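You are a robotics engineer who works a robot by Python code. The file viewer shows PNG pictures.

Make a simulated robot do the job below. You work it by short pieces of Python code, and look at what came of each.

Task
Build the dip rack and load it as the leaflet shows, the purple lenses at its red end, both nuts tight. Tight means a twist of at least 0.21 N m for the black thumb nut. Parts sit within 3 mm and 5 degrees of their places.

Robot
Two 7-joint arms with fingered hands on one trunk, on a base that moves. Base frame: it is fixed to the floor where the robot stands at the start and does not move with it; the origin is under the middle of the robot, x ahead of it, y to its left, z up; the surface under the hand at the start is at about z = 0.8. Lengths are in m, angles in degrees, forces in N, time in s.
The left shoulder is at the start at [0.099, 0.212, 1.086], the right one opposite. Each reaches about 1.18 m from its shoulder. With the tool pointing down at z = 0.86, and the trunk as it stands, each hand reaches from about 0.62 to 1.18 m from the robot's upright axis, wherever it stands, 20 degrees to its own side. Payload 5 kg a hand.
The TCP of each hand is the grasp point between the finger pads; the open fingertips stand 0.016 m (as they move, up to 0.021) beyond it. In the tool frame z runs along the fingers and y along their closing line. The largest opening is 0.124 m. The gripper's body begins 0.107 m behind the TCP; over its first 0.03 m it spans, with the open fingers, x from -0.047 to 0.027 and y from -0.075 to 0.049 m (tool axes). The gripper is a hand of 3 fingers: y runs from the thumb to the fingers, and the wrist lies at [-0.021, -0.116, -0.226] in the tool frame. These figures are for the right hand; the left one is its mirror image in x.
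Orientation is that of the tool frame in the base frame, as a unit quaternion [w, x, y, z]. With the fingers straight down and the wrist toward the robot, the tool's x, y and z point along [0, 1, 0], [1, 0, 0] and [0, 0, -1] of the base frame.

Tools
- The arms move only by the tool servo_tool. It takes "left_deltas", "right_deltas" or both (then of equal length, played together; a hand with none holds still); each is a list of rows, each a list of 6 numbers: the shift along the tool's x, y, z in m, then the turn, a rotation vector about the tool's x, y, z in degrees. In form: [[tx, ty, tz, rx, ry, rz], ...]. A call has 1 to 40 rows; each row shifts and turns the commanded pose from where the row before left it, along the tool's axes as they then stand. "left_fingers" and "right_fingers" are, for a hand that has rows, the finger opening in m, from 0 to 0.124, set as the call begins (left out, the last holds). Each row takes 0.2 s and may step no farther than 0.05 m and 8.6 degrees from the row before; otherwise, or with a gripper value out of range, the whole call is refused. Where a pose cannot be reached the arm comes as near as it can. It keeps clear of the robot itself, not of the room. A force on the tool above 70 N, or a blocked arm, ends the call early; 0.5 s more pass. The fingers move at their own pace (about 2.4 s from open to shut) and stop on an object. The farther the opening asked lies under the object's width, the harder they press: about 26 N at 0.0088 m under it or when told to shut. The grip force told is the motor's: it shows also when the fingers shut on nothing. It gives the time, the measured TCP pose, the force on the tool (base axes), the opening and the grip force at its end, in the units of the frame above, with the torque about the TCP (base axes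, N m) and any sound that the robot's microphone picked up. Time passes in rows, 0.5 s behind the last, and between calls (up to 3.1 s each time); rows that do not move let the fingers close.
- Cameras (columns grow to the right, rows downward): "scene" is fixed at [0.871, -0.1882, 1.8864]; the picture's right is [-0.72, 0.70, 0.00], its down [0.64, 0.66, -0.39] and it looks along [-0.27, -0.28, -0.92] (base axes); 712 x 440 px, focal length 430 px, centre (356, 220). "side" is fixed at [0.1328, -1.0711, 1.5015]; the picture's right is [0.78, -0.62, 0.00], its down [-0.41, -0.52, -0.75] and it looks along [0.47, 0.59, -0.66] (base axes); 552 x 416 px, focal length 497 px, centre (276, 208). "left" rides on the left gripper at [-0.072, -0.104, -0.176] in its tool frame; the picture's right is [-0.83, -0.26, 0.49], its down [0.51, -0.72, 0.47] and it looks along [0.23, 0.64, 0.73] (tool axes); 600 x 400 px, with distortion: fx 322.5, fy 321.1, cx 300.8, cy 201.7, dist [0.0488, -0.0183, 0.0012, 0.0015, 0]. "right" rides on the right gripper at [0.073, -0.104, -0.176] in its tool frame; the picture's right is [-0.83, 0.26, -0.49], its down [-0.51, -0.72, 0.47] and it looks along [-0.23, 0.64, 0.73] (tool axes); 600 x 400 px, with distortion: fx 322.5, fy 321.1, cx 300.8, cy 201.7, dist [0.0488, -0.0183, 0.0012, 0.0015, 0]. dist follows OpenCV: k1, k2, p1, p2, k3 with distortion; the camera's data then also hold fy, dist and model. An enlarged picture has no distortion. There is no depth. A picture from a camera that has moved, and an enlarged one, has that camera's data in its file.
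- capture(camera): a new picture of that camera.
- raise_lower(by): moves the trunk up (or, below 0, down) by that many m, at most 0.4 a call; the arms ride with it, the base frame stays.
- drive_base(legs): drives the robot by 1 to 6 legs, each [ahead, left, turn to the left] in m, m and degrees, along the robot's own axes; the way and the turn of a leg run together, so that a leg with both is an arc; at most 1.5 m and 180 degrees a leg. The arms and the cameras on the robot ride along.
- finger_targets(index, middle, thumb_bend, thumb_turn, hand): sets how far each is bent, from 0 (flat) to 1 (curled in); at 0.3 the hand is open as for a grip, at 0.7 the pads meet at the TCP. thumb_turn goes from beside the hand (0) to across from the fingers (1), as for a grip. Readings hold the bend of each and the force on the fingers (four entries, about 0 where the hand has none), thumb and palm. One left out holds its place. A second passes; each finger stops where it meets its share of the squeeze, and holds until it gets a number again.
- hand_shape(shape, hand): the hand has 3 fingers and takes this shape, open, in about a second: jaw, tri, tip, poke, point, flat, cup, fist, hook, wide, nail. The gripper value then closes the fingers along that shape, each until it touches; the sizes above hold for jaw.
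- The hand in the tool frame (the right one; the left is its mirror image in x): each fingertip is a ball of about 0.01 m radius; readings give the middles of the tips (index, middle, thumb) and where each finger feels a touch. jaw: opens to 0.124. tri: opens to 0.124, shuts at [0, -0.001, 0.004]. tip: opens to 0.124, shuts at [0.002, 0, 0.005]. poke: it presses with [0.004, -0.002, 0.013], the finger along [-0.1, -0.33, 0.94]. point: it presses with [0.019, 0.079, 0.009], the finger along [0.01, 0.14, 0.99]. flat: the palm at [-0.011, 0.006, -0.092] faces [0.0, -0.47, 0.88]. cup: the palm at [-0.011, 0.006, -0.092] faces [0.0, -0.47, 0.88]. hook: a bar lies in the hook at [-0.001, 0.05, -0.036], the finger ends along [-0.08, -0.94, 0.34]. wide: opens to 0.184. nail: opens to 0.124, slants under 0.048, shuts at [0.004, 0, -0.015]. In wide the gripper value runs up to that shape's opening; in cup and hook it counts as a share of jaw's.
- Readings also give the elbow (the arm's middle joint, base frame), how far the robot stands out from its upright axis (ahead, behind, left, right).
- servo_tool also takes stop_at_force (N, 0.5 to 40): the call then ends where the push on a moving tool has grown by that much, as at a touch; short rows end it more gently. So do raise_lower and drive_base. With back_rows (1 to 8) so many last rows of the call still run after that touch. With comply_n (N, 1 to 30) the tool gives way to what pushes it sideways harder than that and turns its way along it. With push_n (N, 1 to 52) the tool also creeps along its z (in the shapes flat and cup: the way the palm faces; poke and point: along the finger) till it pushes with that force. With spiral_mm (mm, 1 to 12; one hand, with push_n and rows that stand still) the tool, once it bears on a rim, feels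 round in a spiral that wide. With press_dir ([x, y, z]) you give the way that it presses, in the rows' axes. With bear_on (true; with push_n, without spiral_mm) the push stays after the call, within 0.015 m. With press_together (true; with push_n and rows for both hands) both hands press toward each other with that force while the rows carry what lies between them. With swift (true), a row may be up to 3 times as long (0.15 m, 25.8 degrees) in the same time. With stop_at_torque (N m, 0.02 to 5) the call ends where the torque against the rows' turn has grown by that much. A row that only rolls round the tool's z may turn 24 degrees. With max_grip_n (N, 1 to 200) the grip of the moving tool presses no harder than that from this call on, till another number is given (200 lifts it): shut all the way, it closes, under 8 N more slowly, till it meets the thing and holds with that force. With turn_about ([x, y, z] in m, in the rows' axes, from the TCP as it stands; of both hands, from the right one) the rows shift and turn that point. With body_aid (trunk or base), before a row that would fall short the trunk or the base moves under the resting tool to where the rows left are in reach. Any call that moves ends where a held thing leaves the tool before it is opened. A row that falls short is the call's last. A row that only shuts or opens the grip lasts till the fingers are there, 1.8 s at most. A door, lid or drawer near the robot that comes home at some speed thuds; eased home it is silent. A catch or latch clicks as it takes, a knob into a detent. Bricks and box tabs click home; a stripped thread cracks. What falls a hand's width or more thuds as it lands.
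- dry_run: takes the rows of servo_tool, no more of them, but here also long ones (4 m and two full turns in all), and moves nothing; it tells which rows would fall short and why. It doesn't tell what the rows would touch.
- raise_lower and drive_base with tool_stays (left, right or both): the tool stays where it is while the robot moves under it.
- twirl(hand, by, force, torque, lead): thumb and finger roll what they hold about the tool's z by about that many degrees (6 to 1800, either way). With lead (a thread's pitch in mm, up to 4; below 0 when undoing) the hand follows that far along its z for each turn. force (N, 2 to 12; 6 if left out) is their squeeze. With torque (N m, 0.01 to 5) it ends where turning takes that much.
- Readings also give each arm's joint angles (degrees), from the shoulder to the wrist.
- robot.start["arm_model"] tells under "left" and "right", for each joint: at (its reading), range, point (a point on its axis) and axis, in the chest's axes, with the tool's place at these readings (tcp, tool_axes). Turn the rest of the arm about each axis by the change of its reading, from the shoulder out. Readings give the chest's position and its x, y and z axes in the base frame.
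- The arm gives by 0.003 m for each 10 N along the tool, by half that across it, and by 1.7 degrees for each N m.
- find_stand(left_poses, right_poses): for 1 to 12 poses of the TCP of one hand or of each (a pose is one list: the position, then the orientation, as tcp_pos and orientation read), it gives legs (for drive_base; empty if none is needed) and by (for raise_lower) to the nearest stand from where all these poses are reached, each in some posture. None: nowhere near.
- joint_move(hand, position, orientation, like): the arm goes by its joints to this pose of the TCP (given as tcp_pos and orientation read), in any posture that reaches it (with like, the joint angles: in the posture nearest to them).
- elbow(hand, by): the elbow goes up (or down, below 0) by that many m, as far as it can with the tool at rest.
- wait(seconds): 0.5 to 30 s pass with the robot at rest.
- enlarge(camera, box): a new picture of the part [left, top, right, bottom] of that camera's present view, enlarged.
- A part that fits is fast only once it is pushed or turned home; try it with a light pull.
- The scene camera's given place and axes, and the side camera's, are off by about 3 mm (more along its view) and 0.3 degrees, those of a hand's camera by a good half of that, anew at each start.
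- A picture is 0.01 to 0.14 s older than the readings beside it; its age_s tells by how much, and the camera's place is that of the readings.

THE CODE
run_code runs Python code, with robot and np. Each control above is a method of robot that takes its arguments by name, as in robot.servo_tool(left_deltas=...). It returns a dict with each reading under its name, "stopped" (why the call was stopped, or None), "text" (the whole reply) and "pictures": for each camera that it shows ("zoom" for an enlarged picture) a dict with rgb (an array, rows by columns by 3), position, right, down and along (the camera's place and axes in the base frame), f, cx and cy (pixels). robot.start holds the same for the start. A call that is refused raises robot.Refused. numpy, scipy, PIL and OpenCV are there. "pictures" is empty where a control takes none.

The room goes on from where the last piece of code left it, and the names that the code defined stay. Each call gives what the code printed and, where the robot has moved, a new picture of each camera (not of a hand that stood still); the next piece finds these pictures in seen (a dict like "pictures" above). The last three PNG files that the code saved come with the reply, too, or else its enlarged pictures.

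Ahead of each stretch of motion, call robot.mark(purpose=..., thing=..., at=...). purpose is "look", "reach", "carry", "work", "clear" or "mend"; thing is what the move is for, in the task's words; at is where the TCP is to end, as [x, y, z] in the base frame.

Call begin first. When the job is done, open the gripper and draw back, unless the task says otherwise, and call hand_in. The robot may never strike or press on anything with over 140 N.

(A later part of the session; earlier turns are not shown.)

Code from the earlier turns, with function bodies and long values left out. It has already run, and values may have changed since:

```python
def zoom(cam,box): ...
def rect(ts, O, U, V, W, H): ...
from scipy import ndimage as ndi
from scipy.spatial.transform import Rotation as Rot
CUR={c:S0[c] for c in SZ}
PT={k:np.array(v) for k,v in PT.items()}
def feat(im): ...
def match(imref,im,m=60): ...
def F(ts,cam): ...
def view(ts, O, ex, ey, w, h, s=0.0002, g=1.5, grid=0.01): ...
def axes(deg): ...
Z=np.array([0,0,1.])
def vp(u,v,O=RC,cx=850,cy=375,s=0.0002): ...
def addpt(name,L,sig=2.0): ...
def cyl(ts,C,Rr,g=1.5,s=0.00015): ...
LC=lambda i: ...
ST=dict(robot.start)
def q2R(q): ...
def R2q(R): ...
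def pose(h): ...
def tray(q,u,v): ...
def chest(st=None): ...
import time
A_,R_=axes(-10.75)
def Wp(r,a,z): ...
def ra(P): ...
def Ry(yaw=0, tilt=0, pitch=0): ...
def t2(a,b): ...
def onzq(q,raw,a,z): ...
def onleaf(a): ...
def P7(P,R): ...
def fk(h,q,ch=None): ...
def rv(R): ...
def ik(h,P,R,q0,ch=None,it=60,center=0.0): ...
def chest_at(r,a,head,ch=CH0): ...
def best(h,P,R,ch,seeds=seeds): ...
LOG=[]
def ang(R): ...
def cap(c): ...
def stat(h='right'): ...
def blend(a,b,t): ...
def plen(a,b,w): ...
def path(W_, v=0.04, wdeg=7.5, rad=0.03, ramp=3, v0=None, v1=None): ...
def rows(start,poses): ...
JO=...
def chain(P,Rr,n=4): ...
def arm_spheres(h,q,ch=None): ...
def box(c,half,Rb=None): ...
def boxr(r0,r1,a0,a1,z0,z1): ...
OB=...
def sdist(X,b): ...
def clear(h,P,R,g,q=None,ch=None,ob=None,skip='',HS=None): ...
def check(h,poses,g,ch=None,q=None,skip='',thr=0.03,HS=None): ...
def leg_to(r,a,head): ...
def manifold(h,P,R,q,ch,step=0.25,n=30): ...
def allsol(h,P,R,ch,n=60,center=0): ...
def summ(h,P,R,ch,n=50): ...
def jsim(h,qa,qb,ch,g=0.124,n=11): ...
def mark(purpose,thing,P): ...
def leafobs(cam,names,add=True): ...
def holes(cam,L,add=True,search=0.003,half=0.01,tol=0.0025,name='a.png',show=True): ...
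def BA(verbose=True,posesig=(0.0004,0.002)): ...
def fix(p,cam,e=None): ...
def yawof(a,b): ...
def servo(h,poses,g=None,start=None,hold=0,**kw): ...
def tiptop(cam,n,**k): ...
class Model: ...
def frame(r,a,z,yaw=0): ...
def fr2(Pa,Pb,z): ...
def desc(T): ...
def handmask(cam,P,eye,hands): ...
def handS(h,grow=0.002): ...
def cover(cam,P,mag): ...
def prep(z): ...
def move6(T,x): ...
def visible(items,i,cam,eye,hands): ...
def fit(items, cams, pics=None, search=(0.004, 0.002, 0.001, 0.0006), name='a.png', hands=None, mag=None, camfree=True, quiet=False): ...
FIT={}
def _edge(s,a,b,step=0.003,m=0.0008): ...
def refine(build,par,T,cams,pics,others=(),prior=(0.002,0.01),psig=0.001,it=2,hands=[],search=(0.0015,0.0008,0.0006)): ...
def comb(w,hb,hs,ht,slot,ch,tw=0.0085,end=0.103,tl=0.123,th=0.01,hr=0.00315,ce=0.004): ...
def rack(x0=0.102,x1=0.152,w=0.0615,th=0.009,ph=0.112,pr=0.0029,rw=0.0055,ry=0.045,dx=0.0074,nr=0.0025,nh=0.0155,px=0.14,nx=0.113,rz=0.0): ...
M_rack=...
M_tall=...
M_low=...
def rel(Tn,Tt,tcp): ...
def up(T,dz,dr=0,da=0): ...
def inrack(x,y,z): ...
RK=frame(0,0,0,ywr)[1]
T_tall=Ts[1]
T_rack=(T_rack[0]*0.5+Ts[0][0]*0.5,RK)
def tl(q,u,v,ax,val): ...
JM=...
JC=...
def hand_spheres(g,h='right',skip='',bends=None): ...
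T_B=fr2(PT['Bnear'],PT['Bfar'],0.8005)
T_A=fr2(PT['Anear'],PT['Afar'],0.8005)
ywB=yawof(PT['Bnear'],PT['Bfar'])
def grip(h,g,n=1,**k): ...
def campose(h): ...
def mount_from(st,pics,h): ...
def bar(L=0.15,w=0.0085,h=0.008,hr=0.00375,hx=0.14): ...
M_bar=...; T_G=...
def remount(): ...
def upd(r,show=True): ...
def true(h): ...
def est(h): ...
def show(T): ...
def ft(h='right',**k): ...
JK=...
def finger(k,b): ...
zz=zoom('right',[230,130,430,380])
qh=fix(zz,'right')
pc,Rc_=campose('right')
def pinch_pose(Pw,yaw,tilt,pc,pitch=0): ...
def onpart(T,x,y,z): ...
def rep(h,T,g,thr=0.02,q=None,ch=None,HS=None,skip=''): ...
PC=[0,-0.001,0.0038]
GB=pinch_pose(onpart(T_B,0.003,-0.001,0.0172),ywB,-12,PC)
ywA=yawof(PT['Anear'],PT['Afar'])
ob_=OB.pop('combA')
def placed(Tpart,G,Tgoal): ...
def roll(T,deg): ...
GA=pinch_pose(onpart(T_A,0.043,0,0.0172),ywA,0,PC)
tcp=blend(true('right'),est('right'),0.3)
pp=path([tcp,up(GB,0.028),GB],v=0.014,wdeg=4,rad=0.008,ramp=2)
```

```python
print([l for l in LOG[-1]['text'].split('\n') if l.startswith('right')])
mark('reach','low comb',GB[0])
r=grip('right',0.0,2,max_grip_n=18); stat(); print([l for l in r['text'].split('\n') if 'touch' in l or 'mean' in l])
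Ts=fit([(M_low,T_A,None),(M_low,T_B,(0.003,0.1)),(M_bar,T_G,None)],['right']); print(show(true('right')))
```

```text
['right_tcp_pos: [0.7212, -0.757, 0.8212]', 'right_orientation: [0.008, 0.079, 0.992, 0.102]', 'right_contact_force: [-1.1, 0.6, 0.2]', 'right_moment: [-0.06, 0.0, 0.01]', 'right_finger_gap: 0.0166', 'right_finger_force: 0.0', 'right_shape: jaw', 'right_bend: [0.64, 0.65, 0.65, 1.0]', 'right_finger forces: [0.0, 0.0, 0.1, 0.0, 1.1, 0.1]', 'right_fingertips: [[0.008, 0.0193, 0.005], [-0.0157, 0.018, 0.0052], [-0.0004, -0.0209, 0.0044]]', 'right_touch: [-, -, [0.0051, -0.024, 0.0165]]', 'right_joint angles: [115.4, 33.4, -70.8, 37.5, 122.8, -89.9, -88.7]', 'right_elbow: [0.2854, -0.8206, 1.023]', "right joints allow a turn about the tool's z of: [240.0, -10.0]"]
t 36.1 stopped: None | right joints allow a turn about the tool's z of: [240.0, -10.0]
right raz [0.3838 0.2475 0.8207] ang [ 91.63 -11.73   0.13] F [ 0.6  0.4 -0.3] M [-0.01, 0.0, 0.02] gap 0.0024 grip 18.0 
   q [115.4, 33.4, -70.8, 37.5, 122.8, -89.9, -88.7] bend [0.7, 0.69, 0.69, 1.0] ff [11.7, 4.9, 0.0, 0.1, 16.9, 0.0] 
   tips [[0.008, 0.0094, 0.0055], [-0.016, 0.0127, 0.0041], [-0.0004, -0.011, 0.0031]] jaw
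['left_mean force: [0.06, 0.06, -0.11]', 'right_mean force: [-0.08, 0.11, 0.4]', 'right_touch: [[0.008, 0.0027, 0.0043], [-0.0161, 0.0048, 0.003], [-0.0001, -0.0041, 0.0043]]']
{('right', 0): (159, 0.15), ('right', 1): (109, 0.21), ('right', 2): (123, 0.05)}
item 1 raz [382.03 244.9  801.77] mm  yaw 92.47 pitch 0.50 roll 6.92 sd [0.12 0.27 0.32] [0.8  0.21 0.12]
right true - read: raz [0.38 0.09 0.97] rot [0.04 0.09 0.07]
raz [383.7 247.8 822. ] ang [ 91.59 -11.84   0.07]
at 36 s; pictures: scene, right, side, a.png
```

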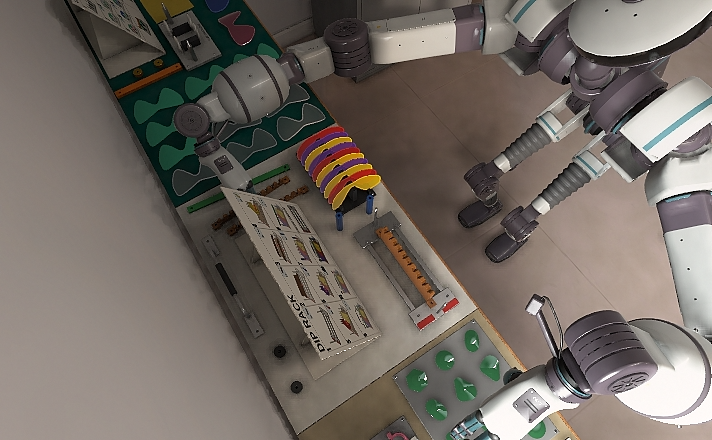

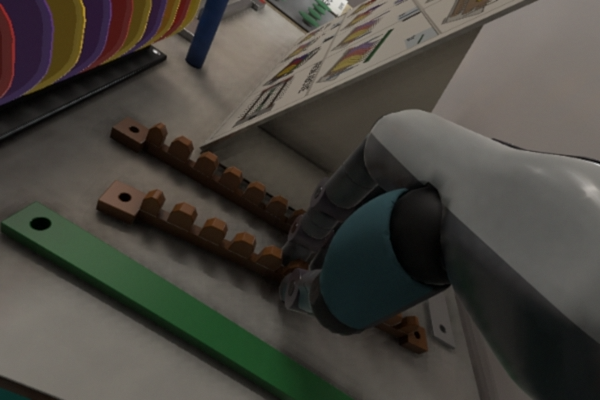

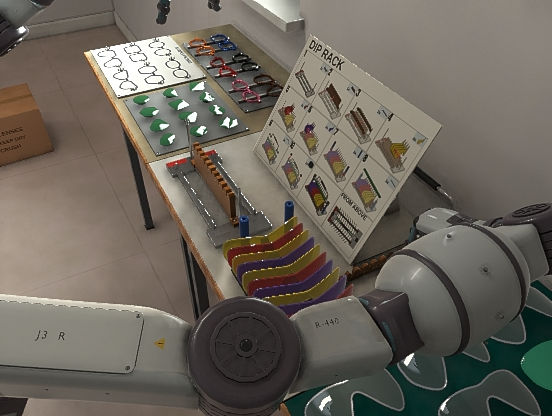

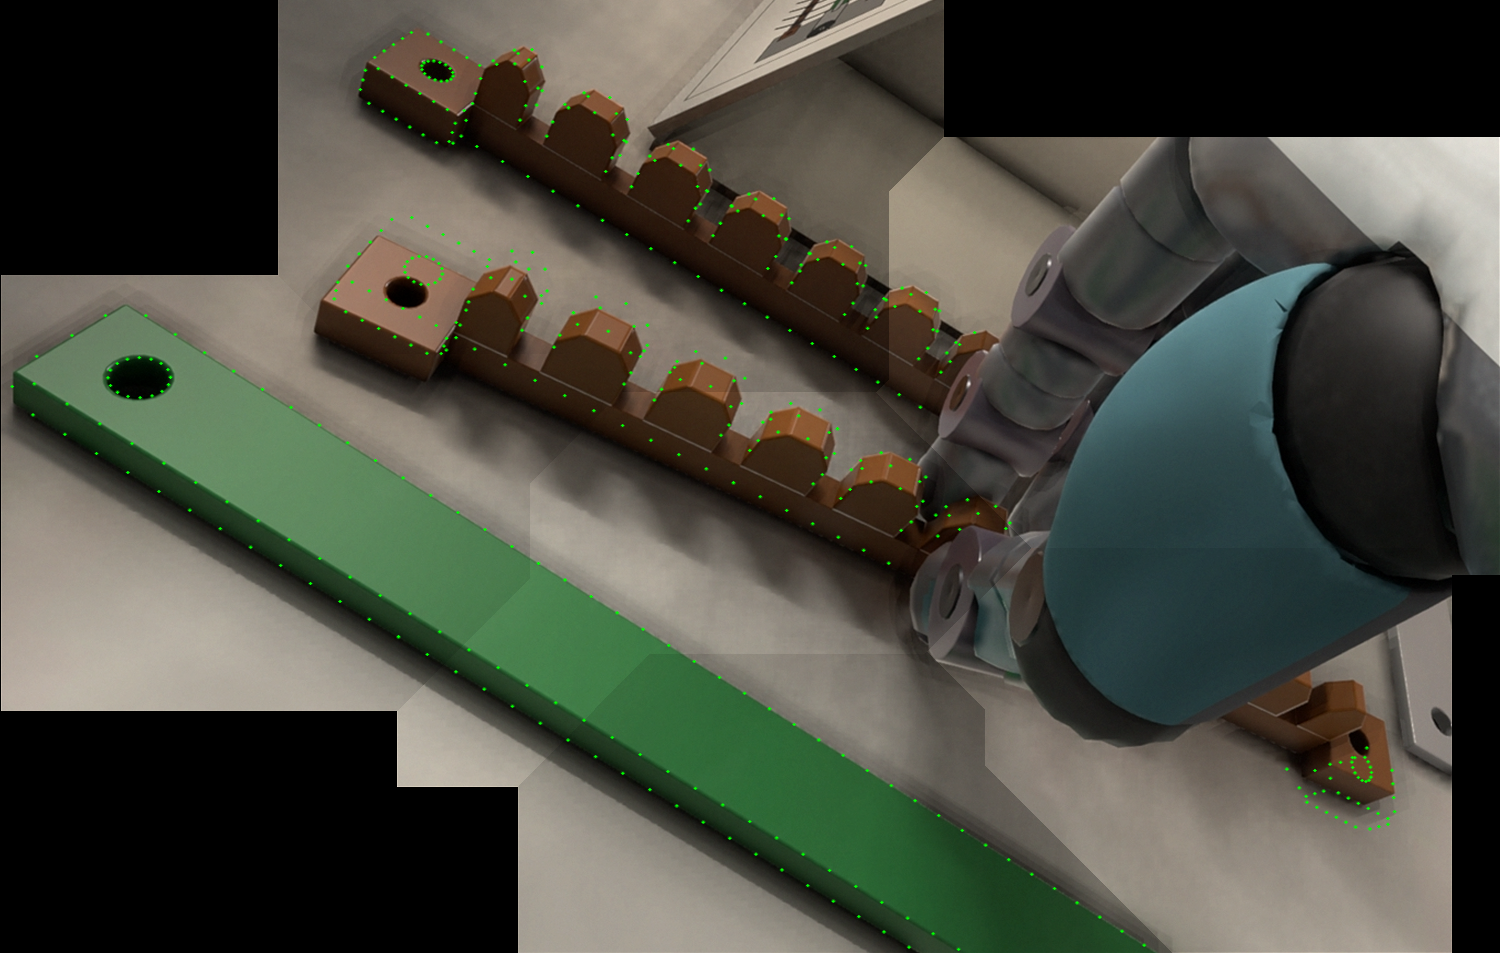

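```python
def coarse(items,i,pics,sig,center=(0,0,0),hands=None,n=1500,seed=0):
    # sig: 3 shifts (m) and 3 turns (deg) in the part's own axes, about 'center'
    hands=[handS('right'),handS('left')] if hands is None else hands; m,T=items[i][:2]; rg=np.random.default_rng(seed); data=[]; c0=np.array(center,float)
    for c,zs in pics.items():
        if not zs: continue
        q=fix(zs[0],c); Rc=np.stack([q['right'],q['down'],q['along']],1); P,Tn=visible(items,i,c,q['position'],hands)
        if len(P)<5: continue
        d=np.median((T[0]+P@T[1].T-q['position'])@Rc[:,2]); f0=d/0.0003
        lo=np.min([[-z['cx']/z['f'],-z['cy']/z['f']] for z in zs],0); hi=np.max([[(z['rgb'].shape[1]-z['cx'])/z['f'],(z['rgb'].shape[0]-z['cy'])/z['f']] for z in zs],0); W_,H_=((hi-lo)*f0).astype(int)
        im=rect([dict(z,**{k:q[k] for k in('position','right','down','along')}) for z in zs],q['position']+Rc@[lo[0],lo[1],1],Rc[:,0]/f0,Rc[:,1]/f0,W_,H_)
        ok=ndi.binary_erosion(im.sum(2)>0,iterations=4); lg=ndi.gaussian_filter(np.log(im.astype(np.float32)+20),(1,1,0)); gy,gx=np.gradient(lg,axis=(0,1))
        G=np.stack([(gx*gx).sum(2),(gx*gy).sum(2),(gy*gy).sum(2)],-1); tr=np.sqrt(G[...,0]+G[...,2])+1e-9; G=G/(tr**2)[...,None]*(np.minimum(tr,0.08)*ok)[...,None]
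        k=rg.permutation(len(P))[:260]; data.append((q,Rc,P[k],Tn[k],lo,f0,{s:ndi.gaussian_filter(G,(s,s,0)) for s in(4,2,0.7)}))
    sg=np.array(sig,float); sg[3:]=np.radians(sg[3:])
    def poses(X):
        Rr=Rot.from_rotvec(X[:,3:]).as_matrix(); Rw=T[1]@Rr; return T[0]+(c0+X[:,:3])@T[1].T-Rw@c0,Rw
    def score(X,s):
        t,Rw=poses(X); S=0
        for q,Rc,P,Tn,lo,f0,Gs in data:
            M=Rc.T@Rw; D=np.einsum('nij,pj->npi',M,P)+((t-q['position'])@Rc)[:,None]; E=np.einsum('nij,pj->npi',M,Tn)
            xy=D[...,:2]/D[...,2:]; tt=E[...,:2]-xy*E[...,2:]; tt/=np.linalg.norm(tt,axis=2,keepdims=True)+1e-9; G=Gs[s]
            u=np.clip(((xy[...,0]-lo[0])*f0+0.5).astype(int),0,G.shape[1]-1); v=np.clip(((xy[...,1]-lo[1])*f0+0.5).astype(int),0,G.shape[0]-1); g=G[v,u]
            S=S+((g[...,0]-g[...,2])*(tt[...,1]**2-tt[...,0]**2)-4*g[...,1]*tt[...,0]*tt[...,1]).sum(1)
        return S
    X=rg.normal(size=(n*4,6))*sg; 
    for it,(s,sc_) in enumerate([(4,.4),(4,.25),(4,.15),(2,.12),(2,.08),(2,.05),(0.7,.04),(0.7,.025),(0.7,.015)]):
        S=np.concatenate([score(X[j:j+1000],s) for j in range(0,len(X),1000)]); b=X[np.argsort(-S)[:max(8,60-8*it)]]
        par=b[rg.integers(len(b),size=n)]; X=np.vstack([b,par+rg.normal(size=(n,6))*sg*sc_+0.6*(b[rg.integers(len(b),size=n)]-b[rg.integers(len(b),size=n)])*(rg.random((n,1))<0.5)])
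    S=score(X,0.7); t,Rw=poses(X[[S.argmax()]]); return t[0],Rw[0]
def getpics(items,cams,hands=None,mag=None,only=None):
    hands=[handS('right'),handS('left')] if hands is None else hands; pics={}
    for c in cams:
        eye=fix(CUR[c],c)['position']; X=np.vstack([it[1][0]+visible(items,i,c,eye,hands)[0]@it[1][1].T for i,it in enumerate(items) if not isinstance(it[2],str)])
        X=np.vstack([X[::2],X[::3]+0.004*Z,X[1::3]-0.004*Z]); pics[c]=cover(c,X,(mag or {}).get(c,6 if c in('scene','side') else 3))
    return pics
def locate(items,i,cams,sig,center=(0,0,0),hands=None,mag=None,**k):
    items=[list(it) for it in items]; pics=getpics(items,cams,hands,mag); items[i][1]=coarse(items,i,pics,sig,center,hands); print('coarse',desc(items[i][1]))
    return fit(items,cams,pics=pics,hands=hands,search=(0.002,0.001,0.0006),**k)
t0=time.time()
Ts=locate([(M_low,T_A,None),(M_low,T_B,(0.003,0.1)),(M_bar,T_G,None)],1,['right'],(0.001,0.0015,0.001,6,1.5,4),center=(0,0,0.017)); print(show(true('right')),time.time()-t0)
```

```text
coarse raz [381.27 244.77 799.67] mm  yaw 94.98 pitch -0.05 roll 3.47
{('right', 0): (158, 0.13), ('right', 1): (173, 0.13), ('right', 2): (124, 0.05)}
item 1 raz [381.88 244.94 801.01] mm  yaw 95.17 pitch -0.09 roll 3.45 sd [0.1  0.22 0.29] [0.45 0.15 0.1 ]
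right true - read: raz [0.38 0.09 0.99] rot [0.05 0.09 0.07]
raz [383.7 247.8 822. ] ang [ 91.6  -11.84   0.06] 15.359711408615112
at 36 s; pictures: a.png
```

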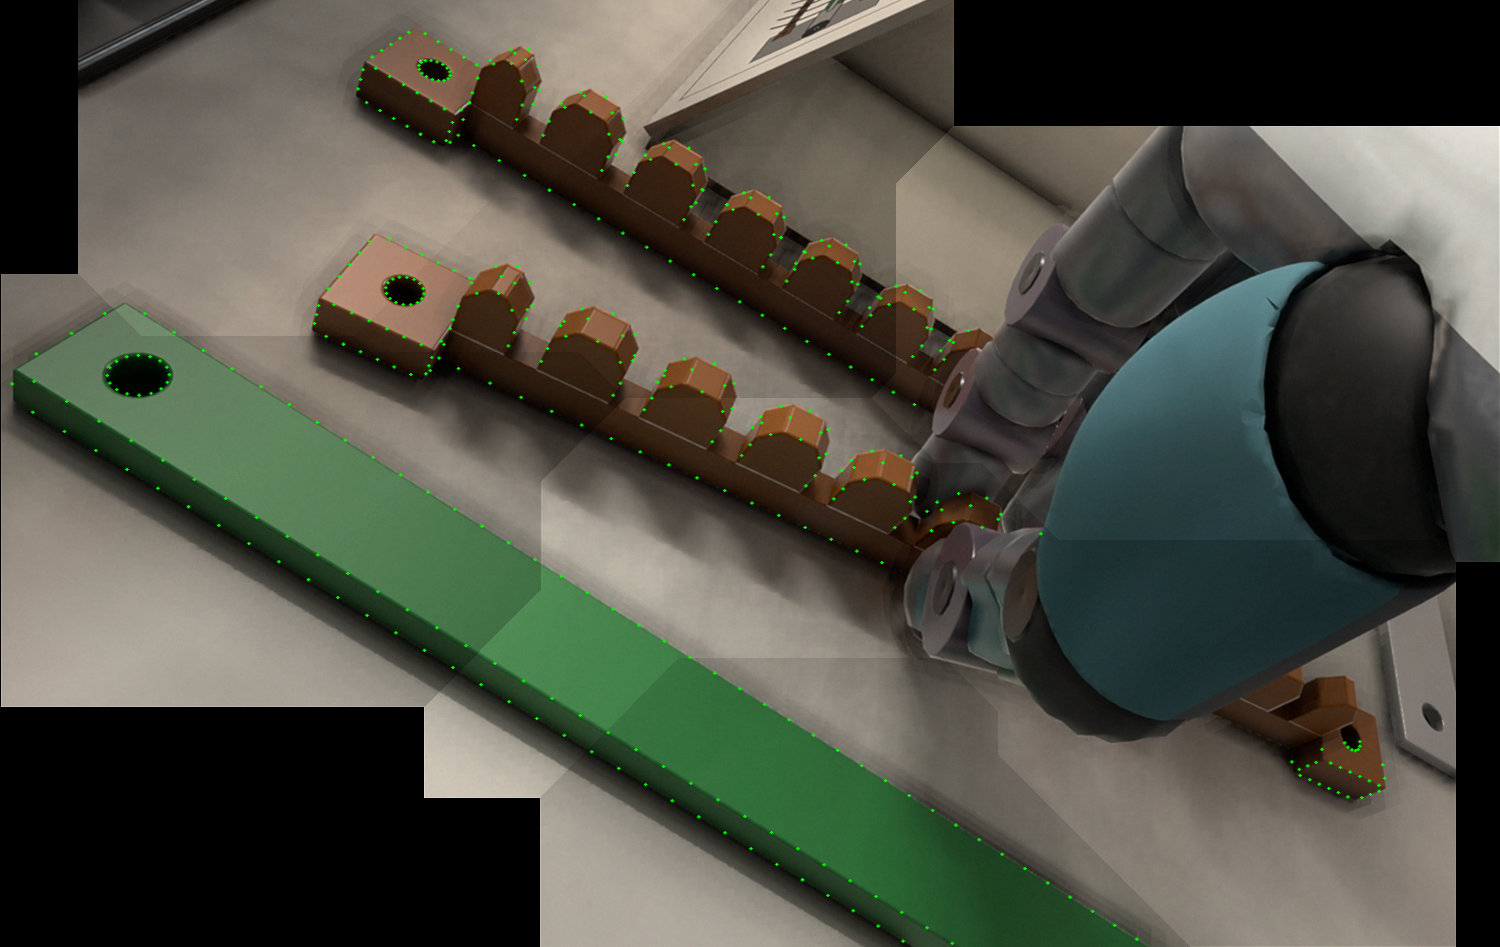

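```python
def withpart(g,tcp,T,pts,h='right',bends=None,skip=''):
    S,N=hand_spheres(g,h,skip,bends); pts=np.array(pts,float); X=(T[0]+pts[:,:3]@T[1].T-tcp[0])@tcp[1]
    return np.vstack([S,np.hstack([X,pts[:,3:]])]),N+['part']*len(X)
LOWP=[(x,0,z,0.005) for x in np.linspace(-0.1,0.1,21) for z in(0.005,0.02)]+[(x,y,0.005,0.005) for x in(-0.119,-0.108,0.108,0.119) for y in(-0.004,0.004)]
tcp=true('right'); Tn=Ts[1]; HS=withpart(0.006,tcp,Tn,LOWP)
goalB=roll(inrack(-0.0075,-0.045,0.0225),15.5); H=rel(Tn,goalB,tcp); print(show(H))
pp=path([tcp,up(tcp,0.035,0.003),(Wp(0.40,0.20,0.955),Ry(88,-12)),(Wp(0.33,0.03,0.975),Ry(50,-14)),(Wp(0.12,-0.055,0.975),Ry(0,-20)),up(H,0.075,0,-0.008),H],v=0.04,rad=[0.02,0.06,0.08,0.08,0.04])
check('right',pp,0.006,HS=HS,thr=0.04); print(robot.dry_run(right_deltas=rows(tcp,pp))['text'])
q,e,m=ik('right',*H,np.array([125,25,-90,130,56,-100,92.]),center=0.3); print(q,e,m,ra(fk('right',q)[2][3]))
```

```text
raz [ -4.9 -51.9 852.7] ang [ -3.74 -23.86   0.97]
23 rows; ik err 0.0000 margin 3 q [ 141.   16. -114.  132.   36.  -98.  125.] {'leaflet': (29, 'm', 3), 'table': (10, 'part', 0), 'lenses': (13, 'part', 3), 'postL': (37, 'part', 22), 'handle': (20, 'part', 0), 'tall': (9, 'm', 22), 'green': (19, 'part', 0), 'combA': (14, 'm', 0)}
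every row is in reach
right fingertips at the last pose, as now bent (base frame): [[0.511, -0.316, 0.851], [0.507, -0.339, 0.852], [0.49, -0.318, 0.844]]
[ 143.4026   14.7176 -115.8819  131.6222   36.7317  -97.1049  127.2052] 6.578177616345599e-13 12.377796979525954 [ 0.3831 -0.1274  1.2118]
at 36 s; pictures: scene, side
```

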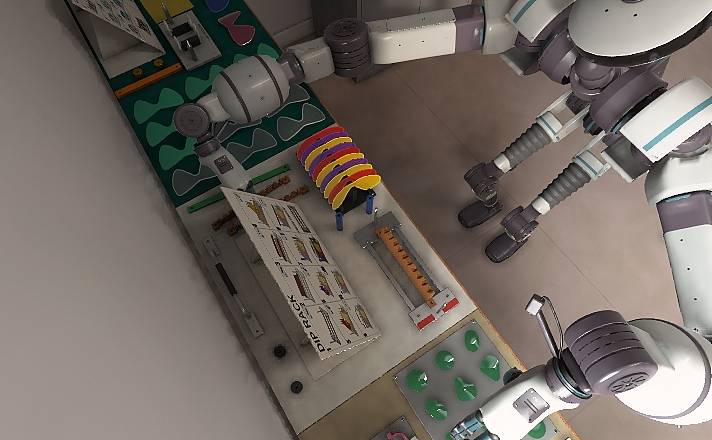

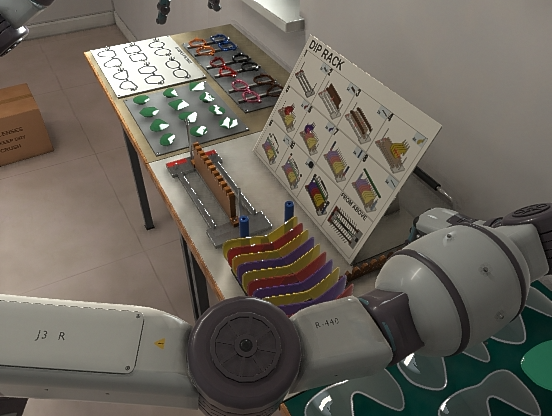

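```python
def check(h,poses,g,ch=None,q=None,skip='',thr=0.03,HS=None,center=0.2):
    q=np.array(ST[h+'_joint angles']) if q is None else q; worst={};mm=(999,);me=0
    gs=g if hasattr(g,'__len__') else [g]*len(poses)
    for i,(P,R) in enumerate(poses):
        q,e,m=ik(h,P,R,q,ch,it=14,center=center); me=max(me,e)
        if m<mm[0]: mm=(round(m),i,q.round(0))
        for k,(d,n) in clear(h,P,R,gs[i],q,ch,skip=skip,HS=HS).items():
            if k not in worst or d<worst[k][0]: worst[k]=(d,n,i)
    print(len(poses),'rows; ik err %.4f margin'%me,mm,'end',q.round(0),{k:(round(v[0]*1000),v[1],v[2]) for k,v in worst.items() if v[0]<thr})
    return q
pp=path([tcp,up(tcp,0.04,0.004),(Wp(0.40,0.235,0.955),Ry(90,-12)),(Wp(0.36,0.07,0.975),Ry(60,-8)),(Wp(0.17,0.0,0.975),Ry(8,-8)),(Wp(0.03,-0.05,0.965),Ry(-3,-18)),up(H,0.055,0,-0.008),H],v=0.04,rad=[0.02,0.05,0.08,0.08,0.05,0.03])
check('right',pp,0.006,HS=HS,thr=0.04); check('right',pp,0.006,HS=HS,thr=0.04,center=0)
d=robot.dry_run(right_deltas=rows(tcp,pp))['text']; print(d)
if 'every row is in reach' in d:
    mark('carry','low comb',H[0])
    r=servo('right',pp,start=tcp,hold=1); stat(); print(ra(ST['right_elbow']))
```

```text
24 rows; ik err 0.0000 margin (11, 20, array([ 141.,   20., -105.,  133.,   40., -102.,  118.])) end [ 141.   16. -114.  132.   36.  -99.  125.] {'leaflet': (31, 'm', 3), 'table': (10, 'part', 0), 'lenses': (34, 'part', 3), 'postL': (37, 'part', 23), 'postR': (32, 'part', 16), 'handle': (20, 'part', 0), 'tall': (9, 'm', 23), 'green': (19, 'part', 0), 'combA': (14, 'm', 0)}
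24 rows; ik err 0.0001 margin (6, 20, array([ 128.,   21.,  -94.,  133.,   33., -109.,  107.])) end [ 125.   20. -100.  132.   26. -108.  110.] {'leaflet': (31, 'm', 3), 'table': (10, 'part', 0), 'lenses': (34, 'part', 3), 'postL': (37, 'part', 23), 'postR': (32, 'part', 16), 'handle': (20, 'part', 0), 'tall': (9, 'm', 23), 'green': (19, 'part', 0), 'combA': (14, 'm', 0)}
every row is in reach
right fingertips at the last pose, as now bent (base frame): [[0.511, -0.315, 0.851], [0.506, -0.339, 0.852], [0.489, -0.318, 0.844]]
t 41.2 stopped: None | right joints allow a turn about the tool's z of: [50.0, -100.0]
right raz [-0.0045 -0.0531  0.8523] ang [ -3.67 -23.89   1.06] F [ 0.3  0.3 -0.5] M [0.01, 0.0, 0.0] gap 0.0006 grip 17.9 
   q [126.3, 20.5, -101.7, 131.9, 26.4, -106.6, 111.4] bend [0.7, 0.69, 0.7, 1.0] ff [11.9, 5.3, 0.1, 0.1, 17.3, 0.0] 
   tips [[0.008, 0.0094, 0.0055], [-0.0149, 0.012, 0.004], [0.0002, -0.0111, 0.0039]] jaw
[ 0.4288 -0.1224  1.0826]
at 41 s; pictures: scene, right, side
```

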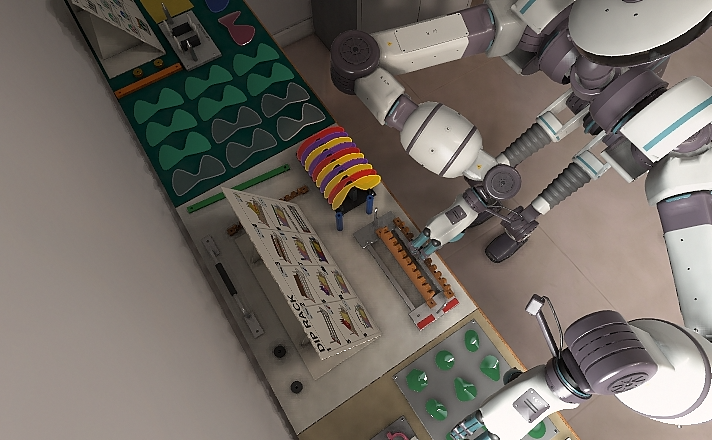

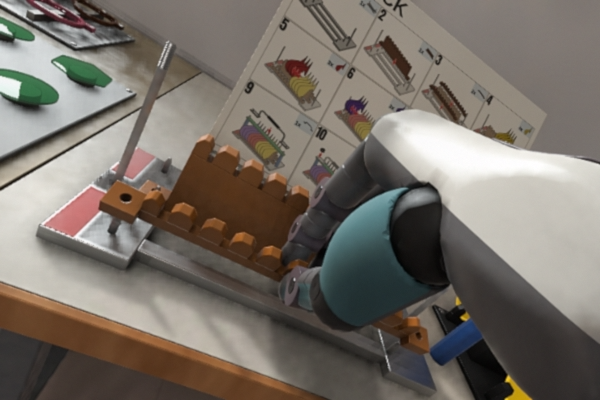

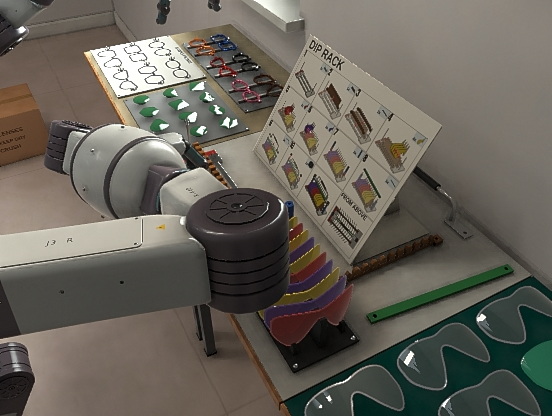

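```python
def inr(T):
    d=RK.T@(T[0]-T_rack[0]); e=Rot.from_matrix(RK.T@T[1]).as_euler('ZYX',degrees=True); return 'rack xyz %s yaw %.2f pitch %.2f roll %.2f'%((d*1000).round(2),*e)
def holes_in_rack(T,hx=0.113,z=0): print('holes',[(RK.T@(onpart(T,s*hx,0,z)-T_rack[0])*1000).round(2) for s in(-1,1)])
Ts=locate([(M_rack,T_rack,None),(M_tall,T_tall,None),(M_low,goalB,(0.003,0.1))],2,['right','scene'],(0.001,0.0015,0.0015,3,1.5,2),center=(0,0,0.017)); print(show(true('right')),inr(Ts[2])); holes_in_rack(Ts[2])
```

```text
coarse raz [ -6.66 -46.42 832.36] mm  yaw -0.66 pitch -0.68 roll 18.82
{('right', 0): (194, 0.16), ('right', 1): (142, 0.2), ('right', 2): (187, 0.11), ('scene', 0): (395, 0.21), ('scene', 1): (427, 0.32), ('scene', 2): (253, 0.16)}
item 2 raz [ -6.83 -46.57 832.63] mm  yaw -0.65 pitch -0.69 roll 17.98 sd [0.08 0.05 0.1 ] [0.08 0.34 0.04]
right true - read: raz [-0.38 -1.76  1.63] rot [0.08 0.01 0.08]
raz [ -4.2 -54.  853.1] ang [ -3.56 -23.93   1.09] rack xyz [ -6.75 -46.02  22.52] yaw -0.75 pitch -0.69 roll 17.98
holes [array([-119.74,  -44.54,   21.15]), array([106.23, -47.51,  23.89])]
at 41 s; pictures: a.png
```

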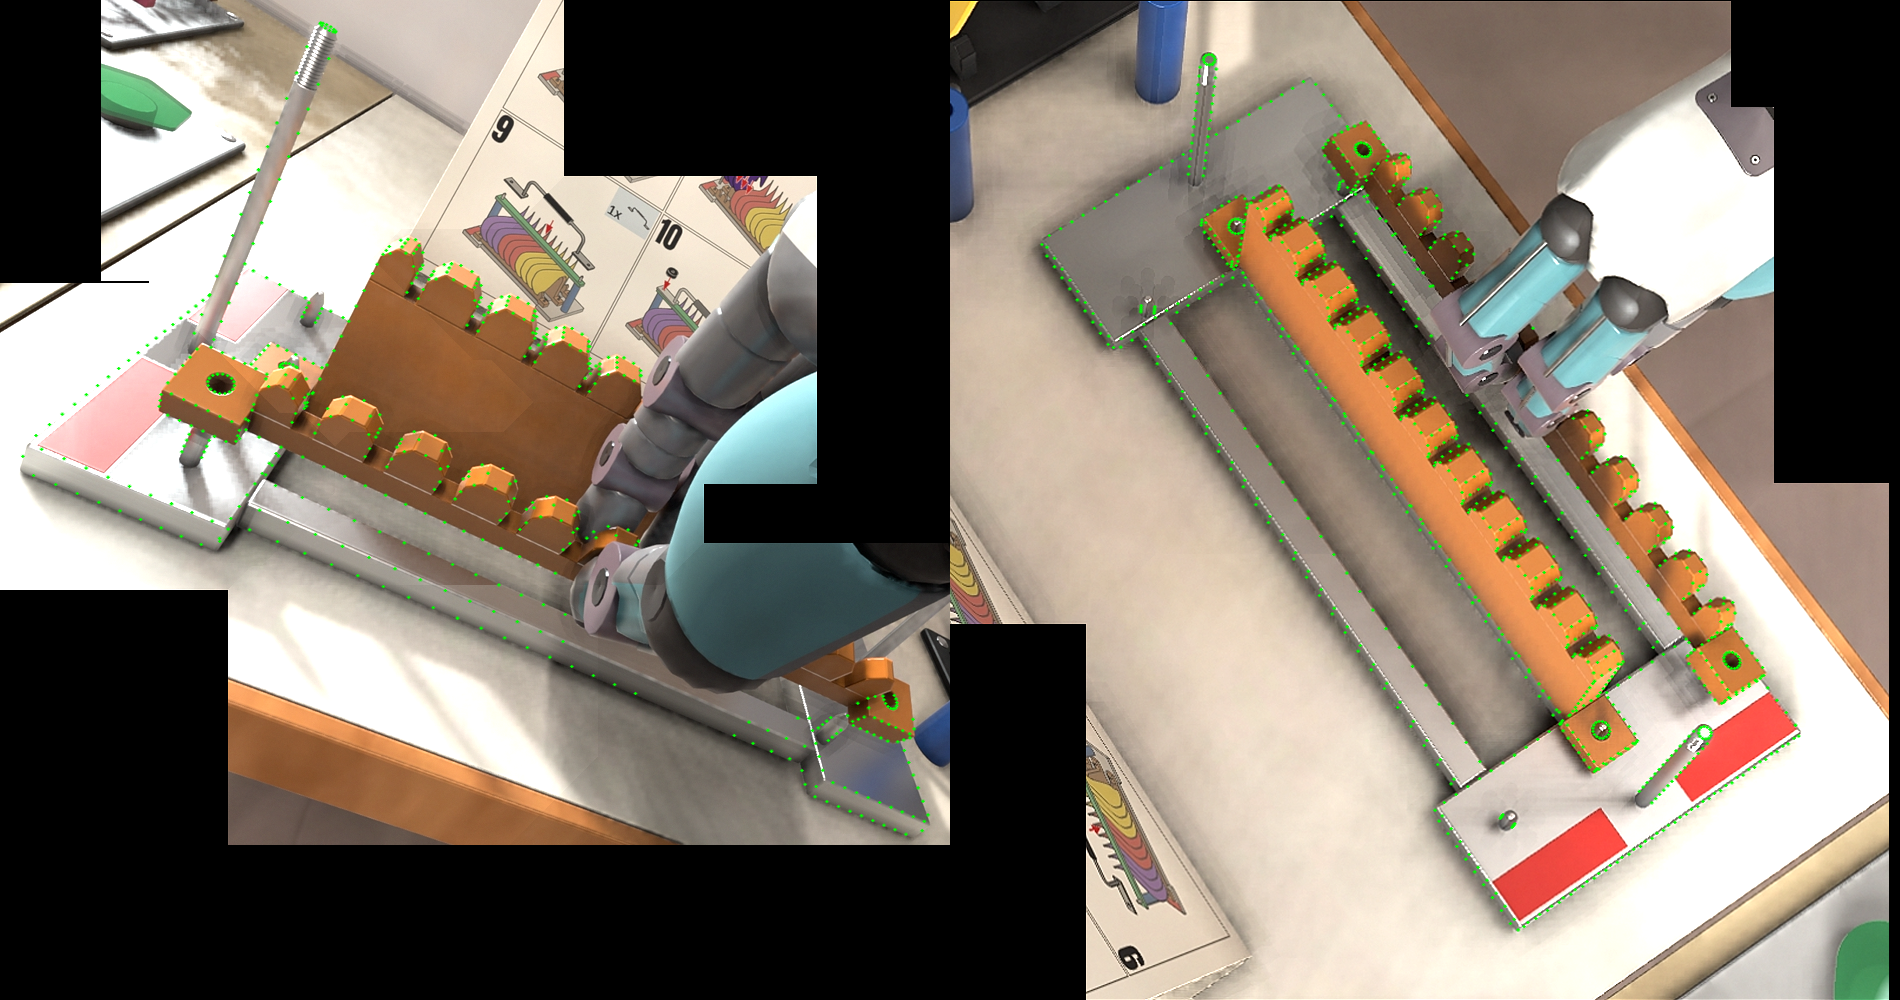

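```python
pics=FIT['pics']; TB=Ts[2]
Ts=fit([(M_rack,T_rack,(0.001,0.01)),(M_tall,T_tall,(0.001,0.02)),(M_low,TB,(0.003,0.1))],['right','scene'],pics=pics,search=(0.006,0.005,0.004,0.003,0.002,0.001,0.0006)); print(show(true('right')),inr(Ts[2])); holes_in_rack(Ts[2])
```

```text
{('right', 0): (191, 0.16), ('right', 1): (147, 0.18), ('right', 2): (189, 0.12), ('scene', 0): (390, 0.2), ('scene', 1): (435, 0.14), ('scene', 2): (253, 0.16)}
item 0 raz [  0.01  -0.7  809.8 ] mm  yaw 0.11 pitch -0.06 roll -0.11 sd [0.1  0.06 0.3 ] [0.06 0.09 0.03]
item 1 raz [ -0.22  -1.07 810.24] mm  yaw -0.07 pitch -0.01 roll -0.03 sd [0.12 0.09 0.3 ] [0.08 0.11 0.05]
item 2 raz [ -6.82 -46.64 832.39] mm  yaw -0.64 pitch -0.75 roll 17.94 sd [0.13 0.07 0.29] [0.09 0.34 0.04]
right true - read: raz [-0.45 -1.67  1.28] rot [ 0.02 -0.12  0.01]
raz [ -4.2 -53.9 852.7] ang [ -3.56 -23.88   0.94] rack xyz [ -6.74 -46.09  22.28] yaw -0.74 pitch -0.75 roll 17.94
holes [array([-119.73,  -44.64,   20.79]), array([106.24, -47.54,  23.77])]
at 41 s; pictures: a.png
```

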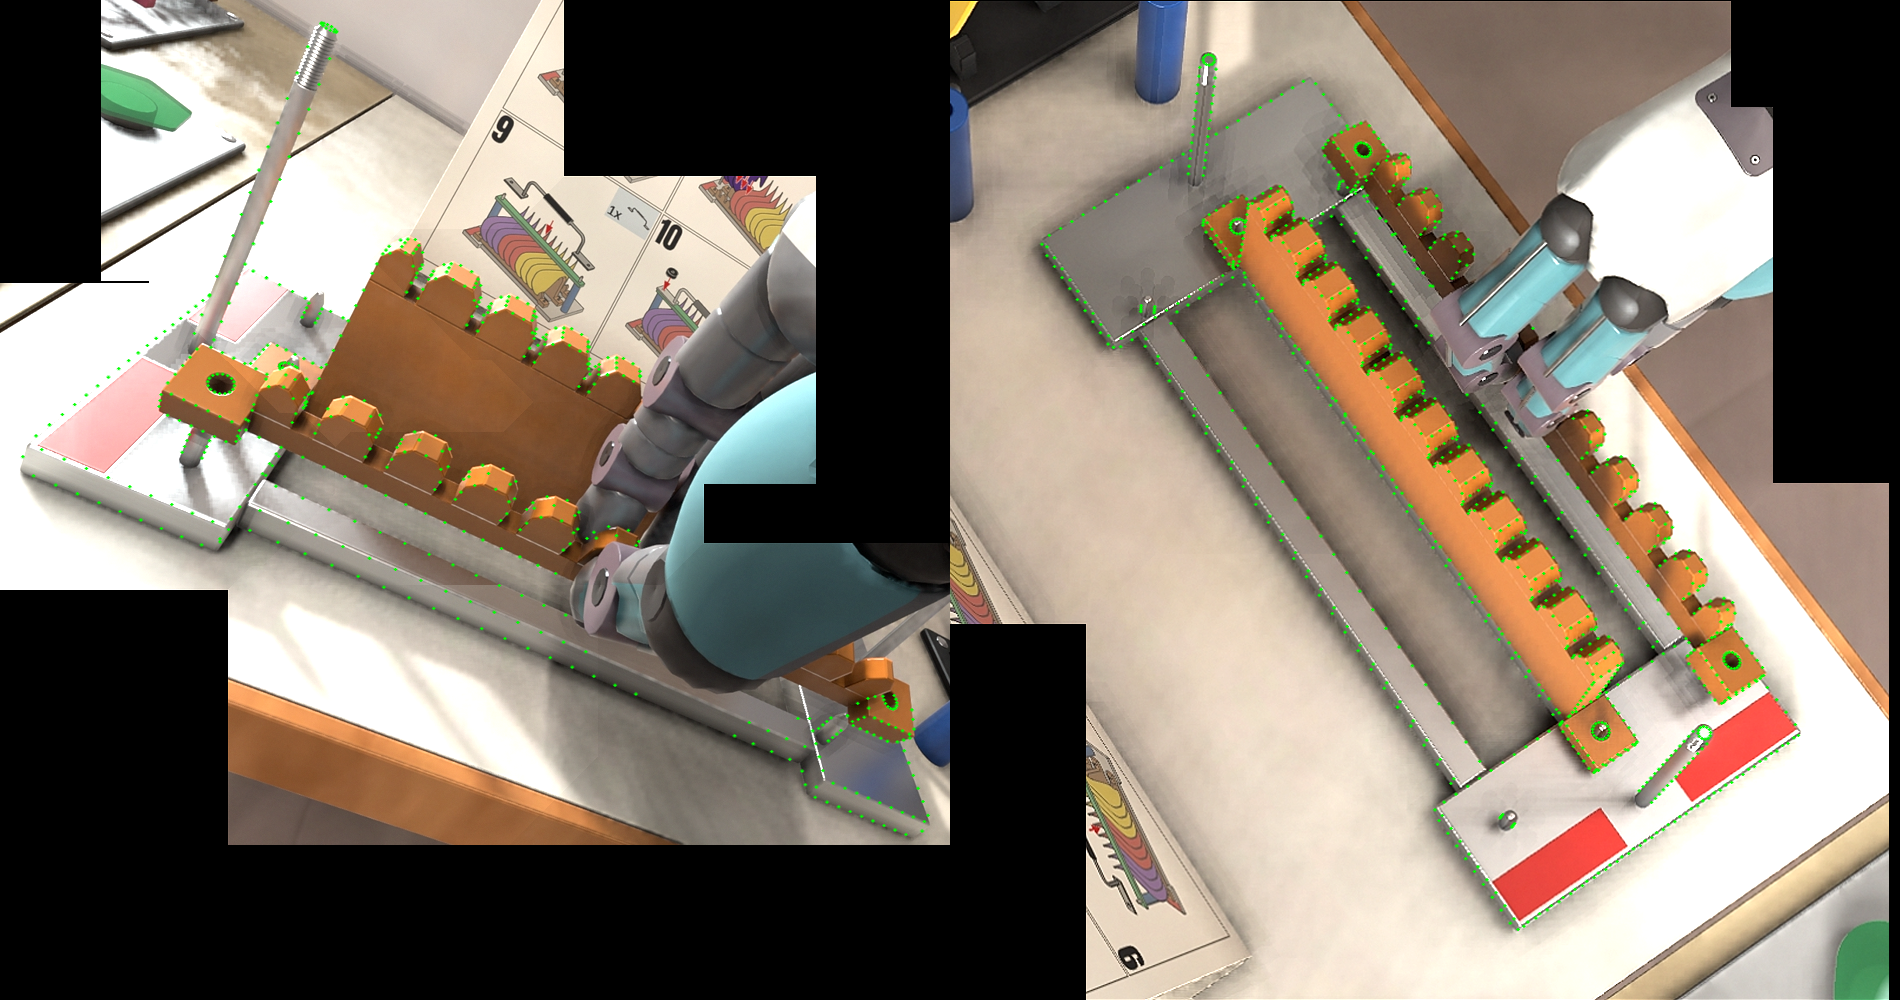

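```python
T_tall=Ts[1]; tcp=true('right'); Tn=Ts[2]
a=rel(Tn,roll(inrack(-0.0074,-0.045,0.0185),17.5),tcp); b=rel(Tn,roll(inrack(-0.0074,-0.0448,0.009),17.5),tcp); rep('right',b,0.012)
pp=[a,a]+[blend(a,b,t) for t in np.linspace(0,1,5)[1:]]
mark('carry','low comb',b[0])
r=servo('right',pp,start=tcp,stop_at_force=4,hold=1); stat()
Ts=locate([(M_rack,T_rack,None),(M_tall,T_tall,None),(M_low,roll(inrack(-0.0074,-0.0448,0.009),17.5),(0.003,0.1))],2,['right','scene'],(0.001,0.001,0.002,3,1.5,1),center=(0,0,0.017)); print(show(true('right')),inr(Ts[2])); holes_in_rack(Ts[2])
```

```text
raz [ -4.5 -52.4 839.5] ang [ -3.15 -23.4    1.74] ik 0.0000 m12 {'table': (np.float64(19.6), 't'), 'tall': (np.float64(4.8), 'm')}
t 42.8 stopped: None | right joints allow a turn about the tool's z of: [50.0, -100.0]
right raz [-0.0034 -0.0515  0.8387] ang [ -3.23 -23.48   1.75] F [ 0.7 -0.4  0.3] M [-0.01, 0.0, 0.01] gap 0.0006 grip 17.7 
   q [125.4, 20.9, -103.0, 131.6, 24.7, -105.0, 112.1] bend [0.7, 0.69, 0.7, 1.0] ff [11.8, 5.3, 0.1, 0.0, 17.6, 0.0] 
   tips [[0.008, 0.0094, 0.0055], [-0.0149, 0.012, 0.004], [0.0002, -0.0111, 0.0039]] jaw
coarse raz [ -7.5  -45.66 819.55] mm  yaw 0.18 pitch 0.19 roll 17.65
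{('right', 0): (169, 0.14), ('right', 1): (164, 0.17), ('right', 2): (186, 0.12), ('scene', 0): (385, 0.22), ('scene', 1): (434, 0.14), ('scene', 2): (249, 0.17)}
item 2 raz [ -7.4  -45.64 819.75] mm  yaw 0.12 pitch 0.17 roll 17.57 sd [0.09 0.05 0.09] [0.08 0.34 0.03]
right true - read: raz [ 0.21 -0.81  0.91] rot [-0.06 -0.07 -0.02]
raz [ -4.5 -52.6 840. ] ang [ -3.37 -23.54   1.72] rack xyz [ -7.31 -45.09   9.64] yaw 0.02 pitch 0.17 roll 17.57
holes [array([-120.31,  -45.13,    9.97]), array([105.69, -45.04,   9.3 ])]
at 43 s; pictures: scene, right, side, a.png
```

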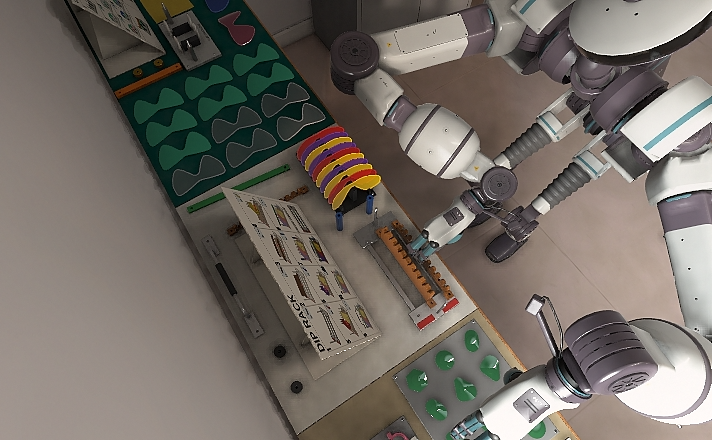

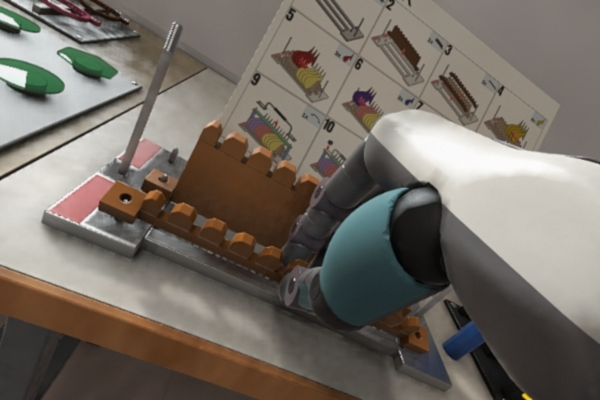

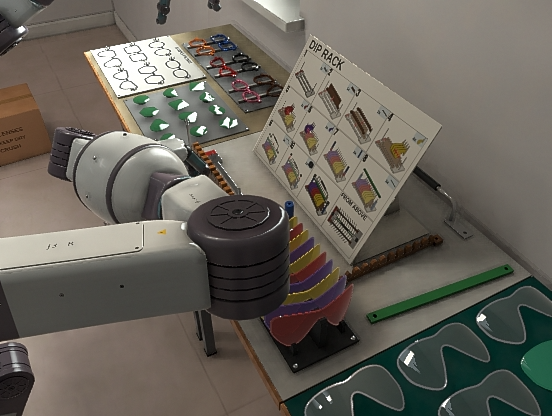

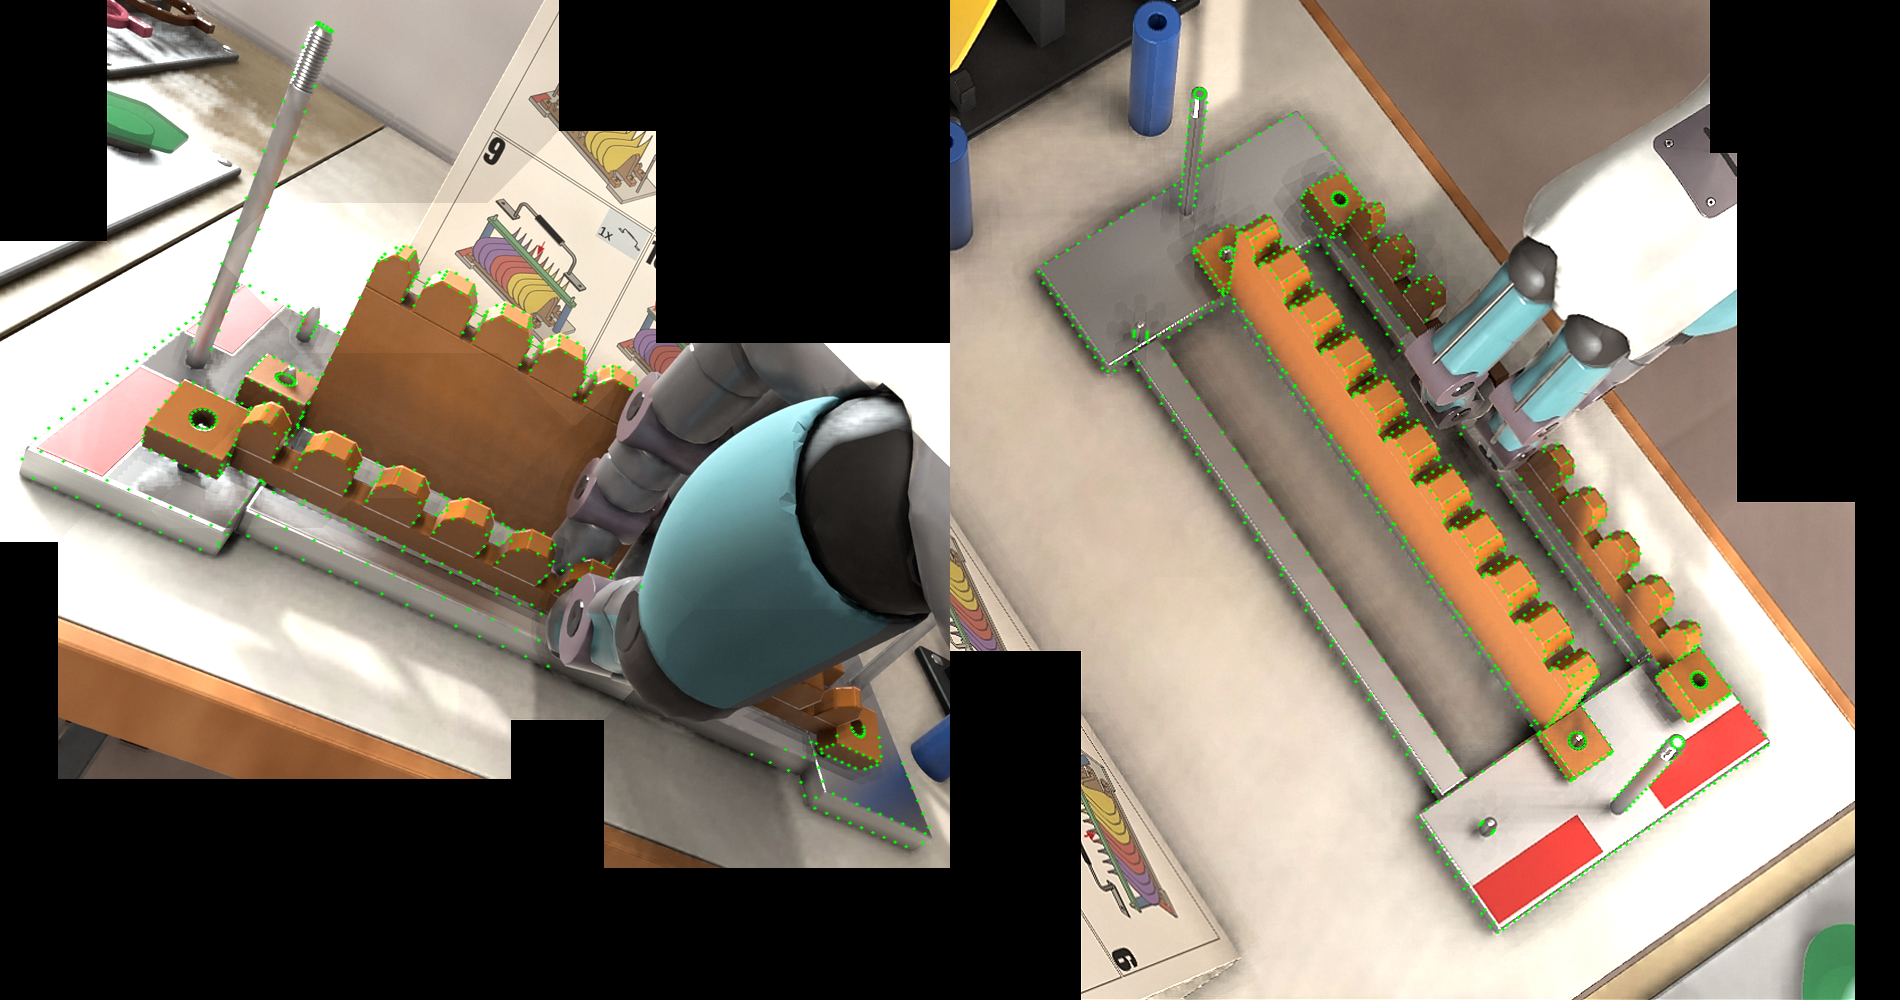

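```python
mark('clear','low comb',true('right')[0])
r=grip('right',0.014); stat()
Ts=locate([(M_rack,T_rack,None),(M_tall,T_tall,None),(M_low,roll(inrack(-0.0074,-0.045,0.002),3),(0.003,0.1))],2,['right','scene'],(0.0005,0.0005,0.003,6,1,0.3)); print(show(true('right')),inr(Ts[2])); holes_in_rack(Ts[2])
```

```text
t 44.3 stopped: None | right joints allow a turn about the tool's z of: [50.0, -100.0]
right raz [-0.0034 -0.0514  0.8392] ang [ -3.23 -23.64   1.77] F [-0.3 -0.6 -0.2] M [-0.01, 0.02, 0.0] gap 0.0143 grip 0.0 
   q [125.4, 20.9, -103.0, 131.6, 24.7, -105.1, 112.1] bend [0.65, 0.65, 0.65, 1.0] ff [0.0, 0.7, 0.0, 0.1, 0.0, 0.0] 
   tips [[0.0086, 0.0166, 0.0063], [-0.0149, 0.0167, 0.0052], [-0.0004, -0.0177, 0.0037]] jaw
coarse raz [ -7.45 -45.16 810.41] mm  yaw 0.14 pitch 0.14 roll -0.24
{('right', 0): (158, 0.16), ('right', 1): (180, 0.14), ('right', 2): (189, 0.14), ('scene', 0): (377, 0.24), ('scene', 1): (430, 0.13), ('scene', 2): (246, 0.16)}
item 2 raz [ -7.27 -45.39 810.13] mm  yaw 0.12 pitch 0.02 roll -0.37 sd [0.09 0.06 0.09] [0.08 0.32 0.04]
right true - read: raz [ 0.17 -0.72  0.08] rot [-0.09 -0.06  0.01]
raz [ -4.4 -52.4 839.7] ang [ -3.34 -23.56   1.74] rack xyz [ -7.19 -44.84   0.02] yaw 0.02 pitch 0.02 roll -0.37
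holes [array([-120.19,  -44.89,    0.07]), array([105.81, -44.79,  -0.03])]
at 44 s; pictures: scene, right, side, a.png
```

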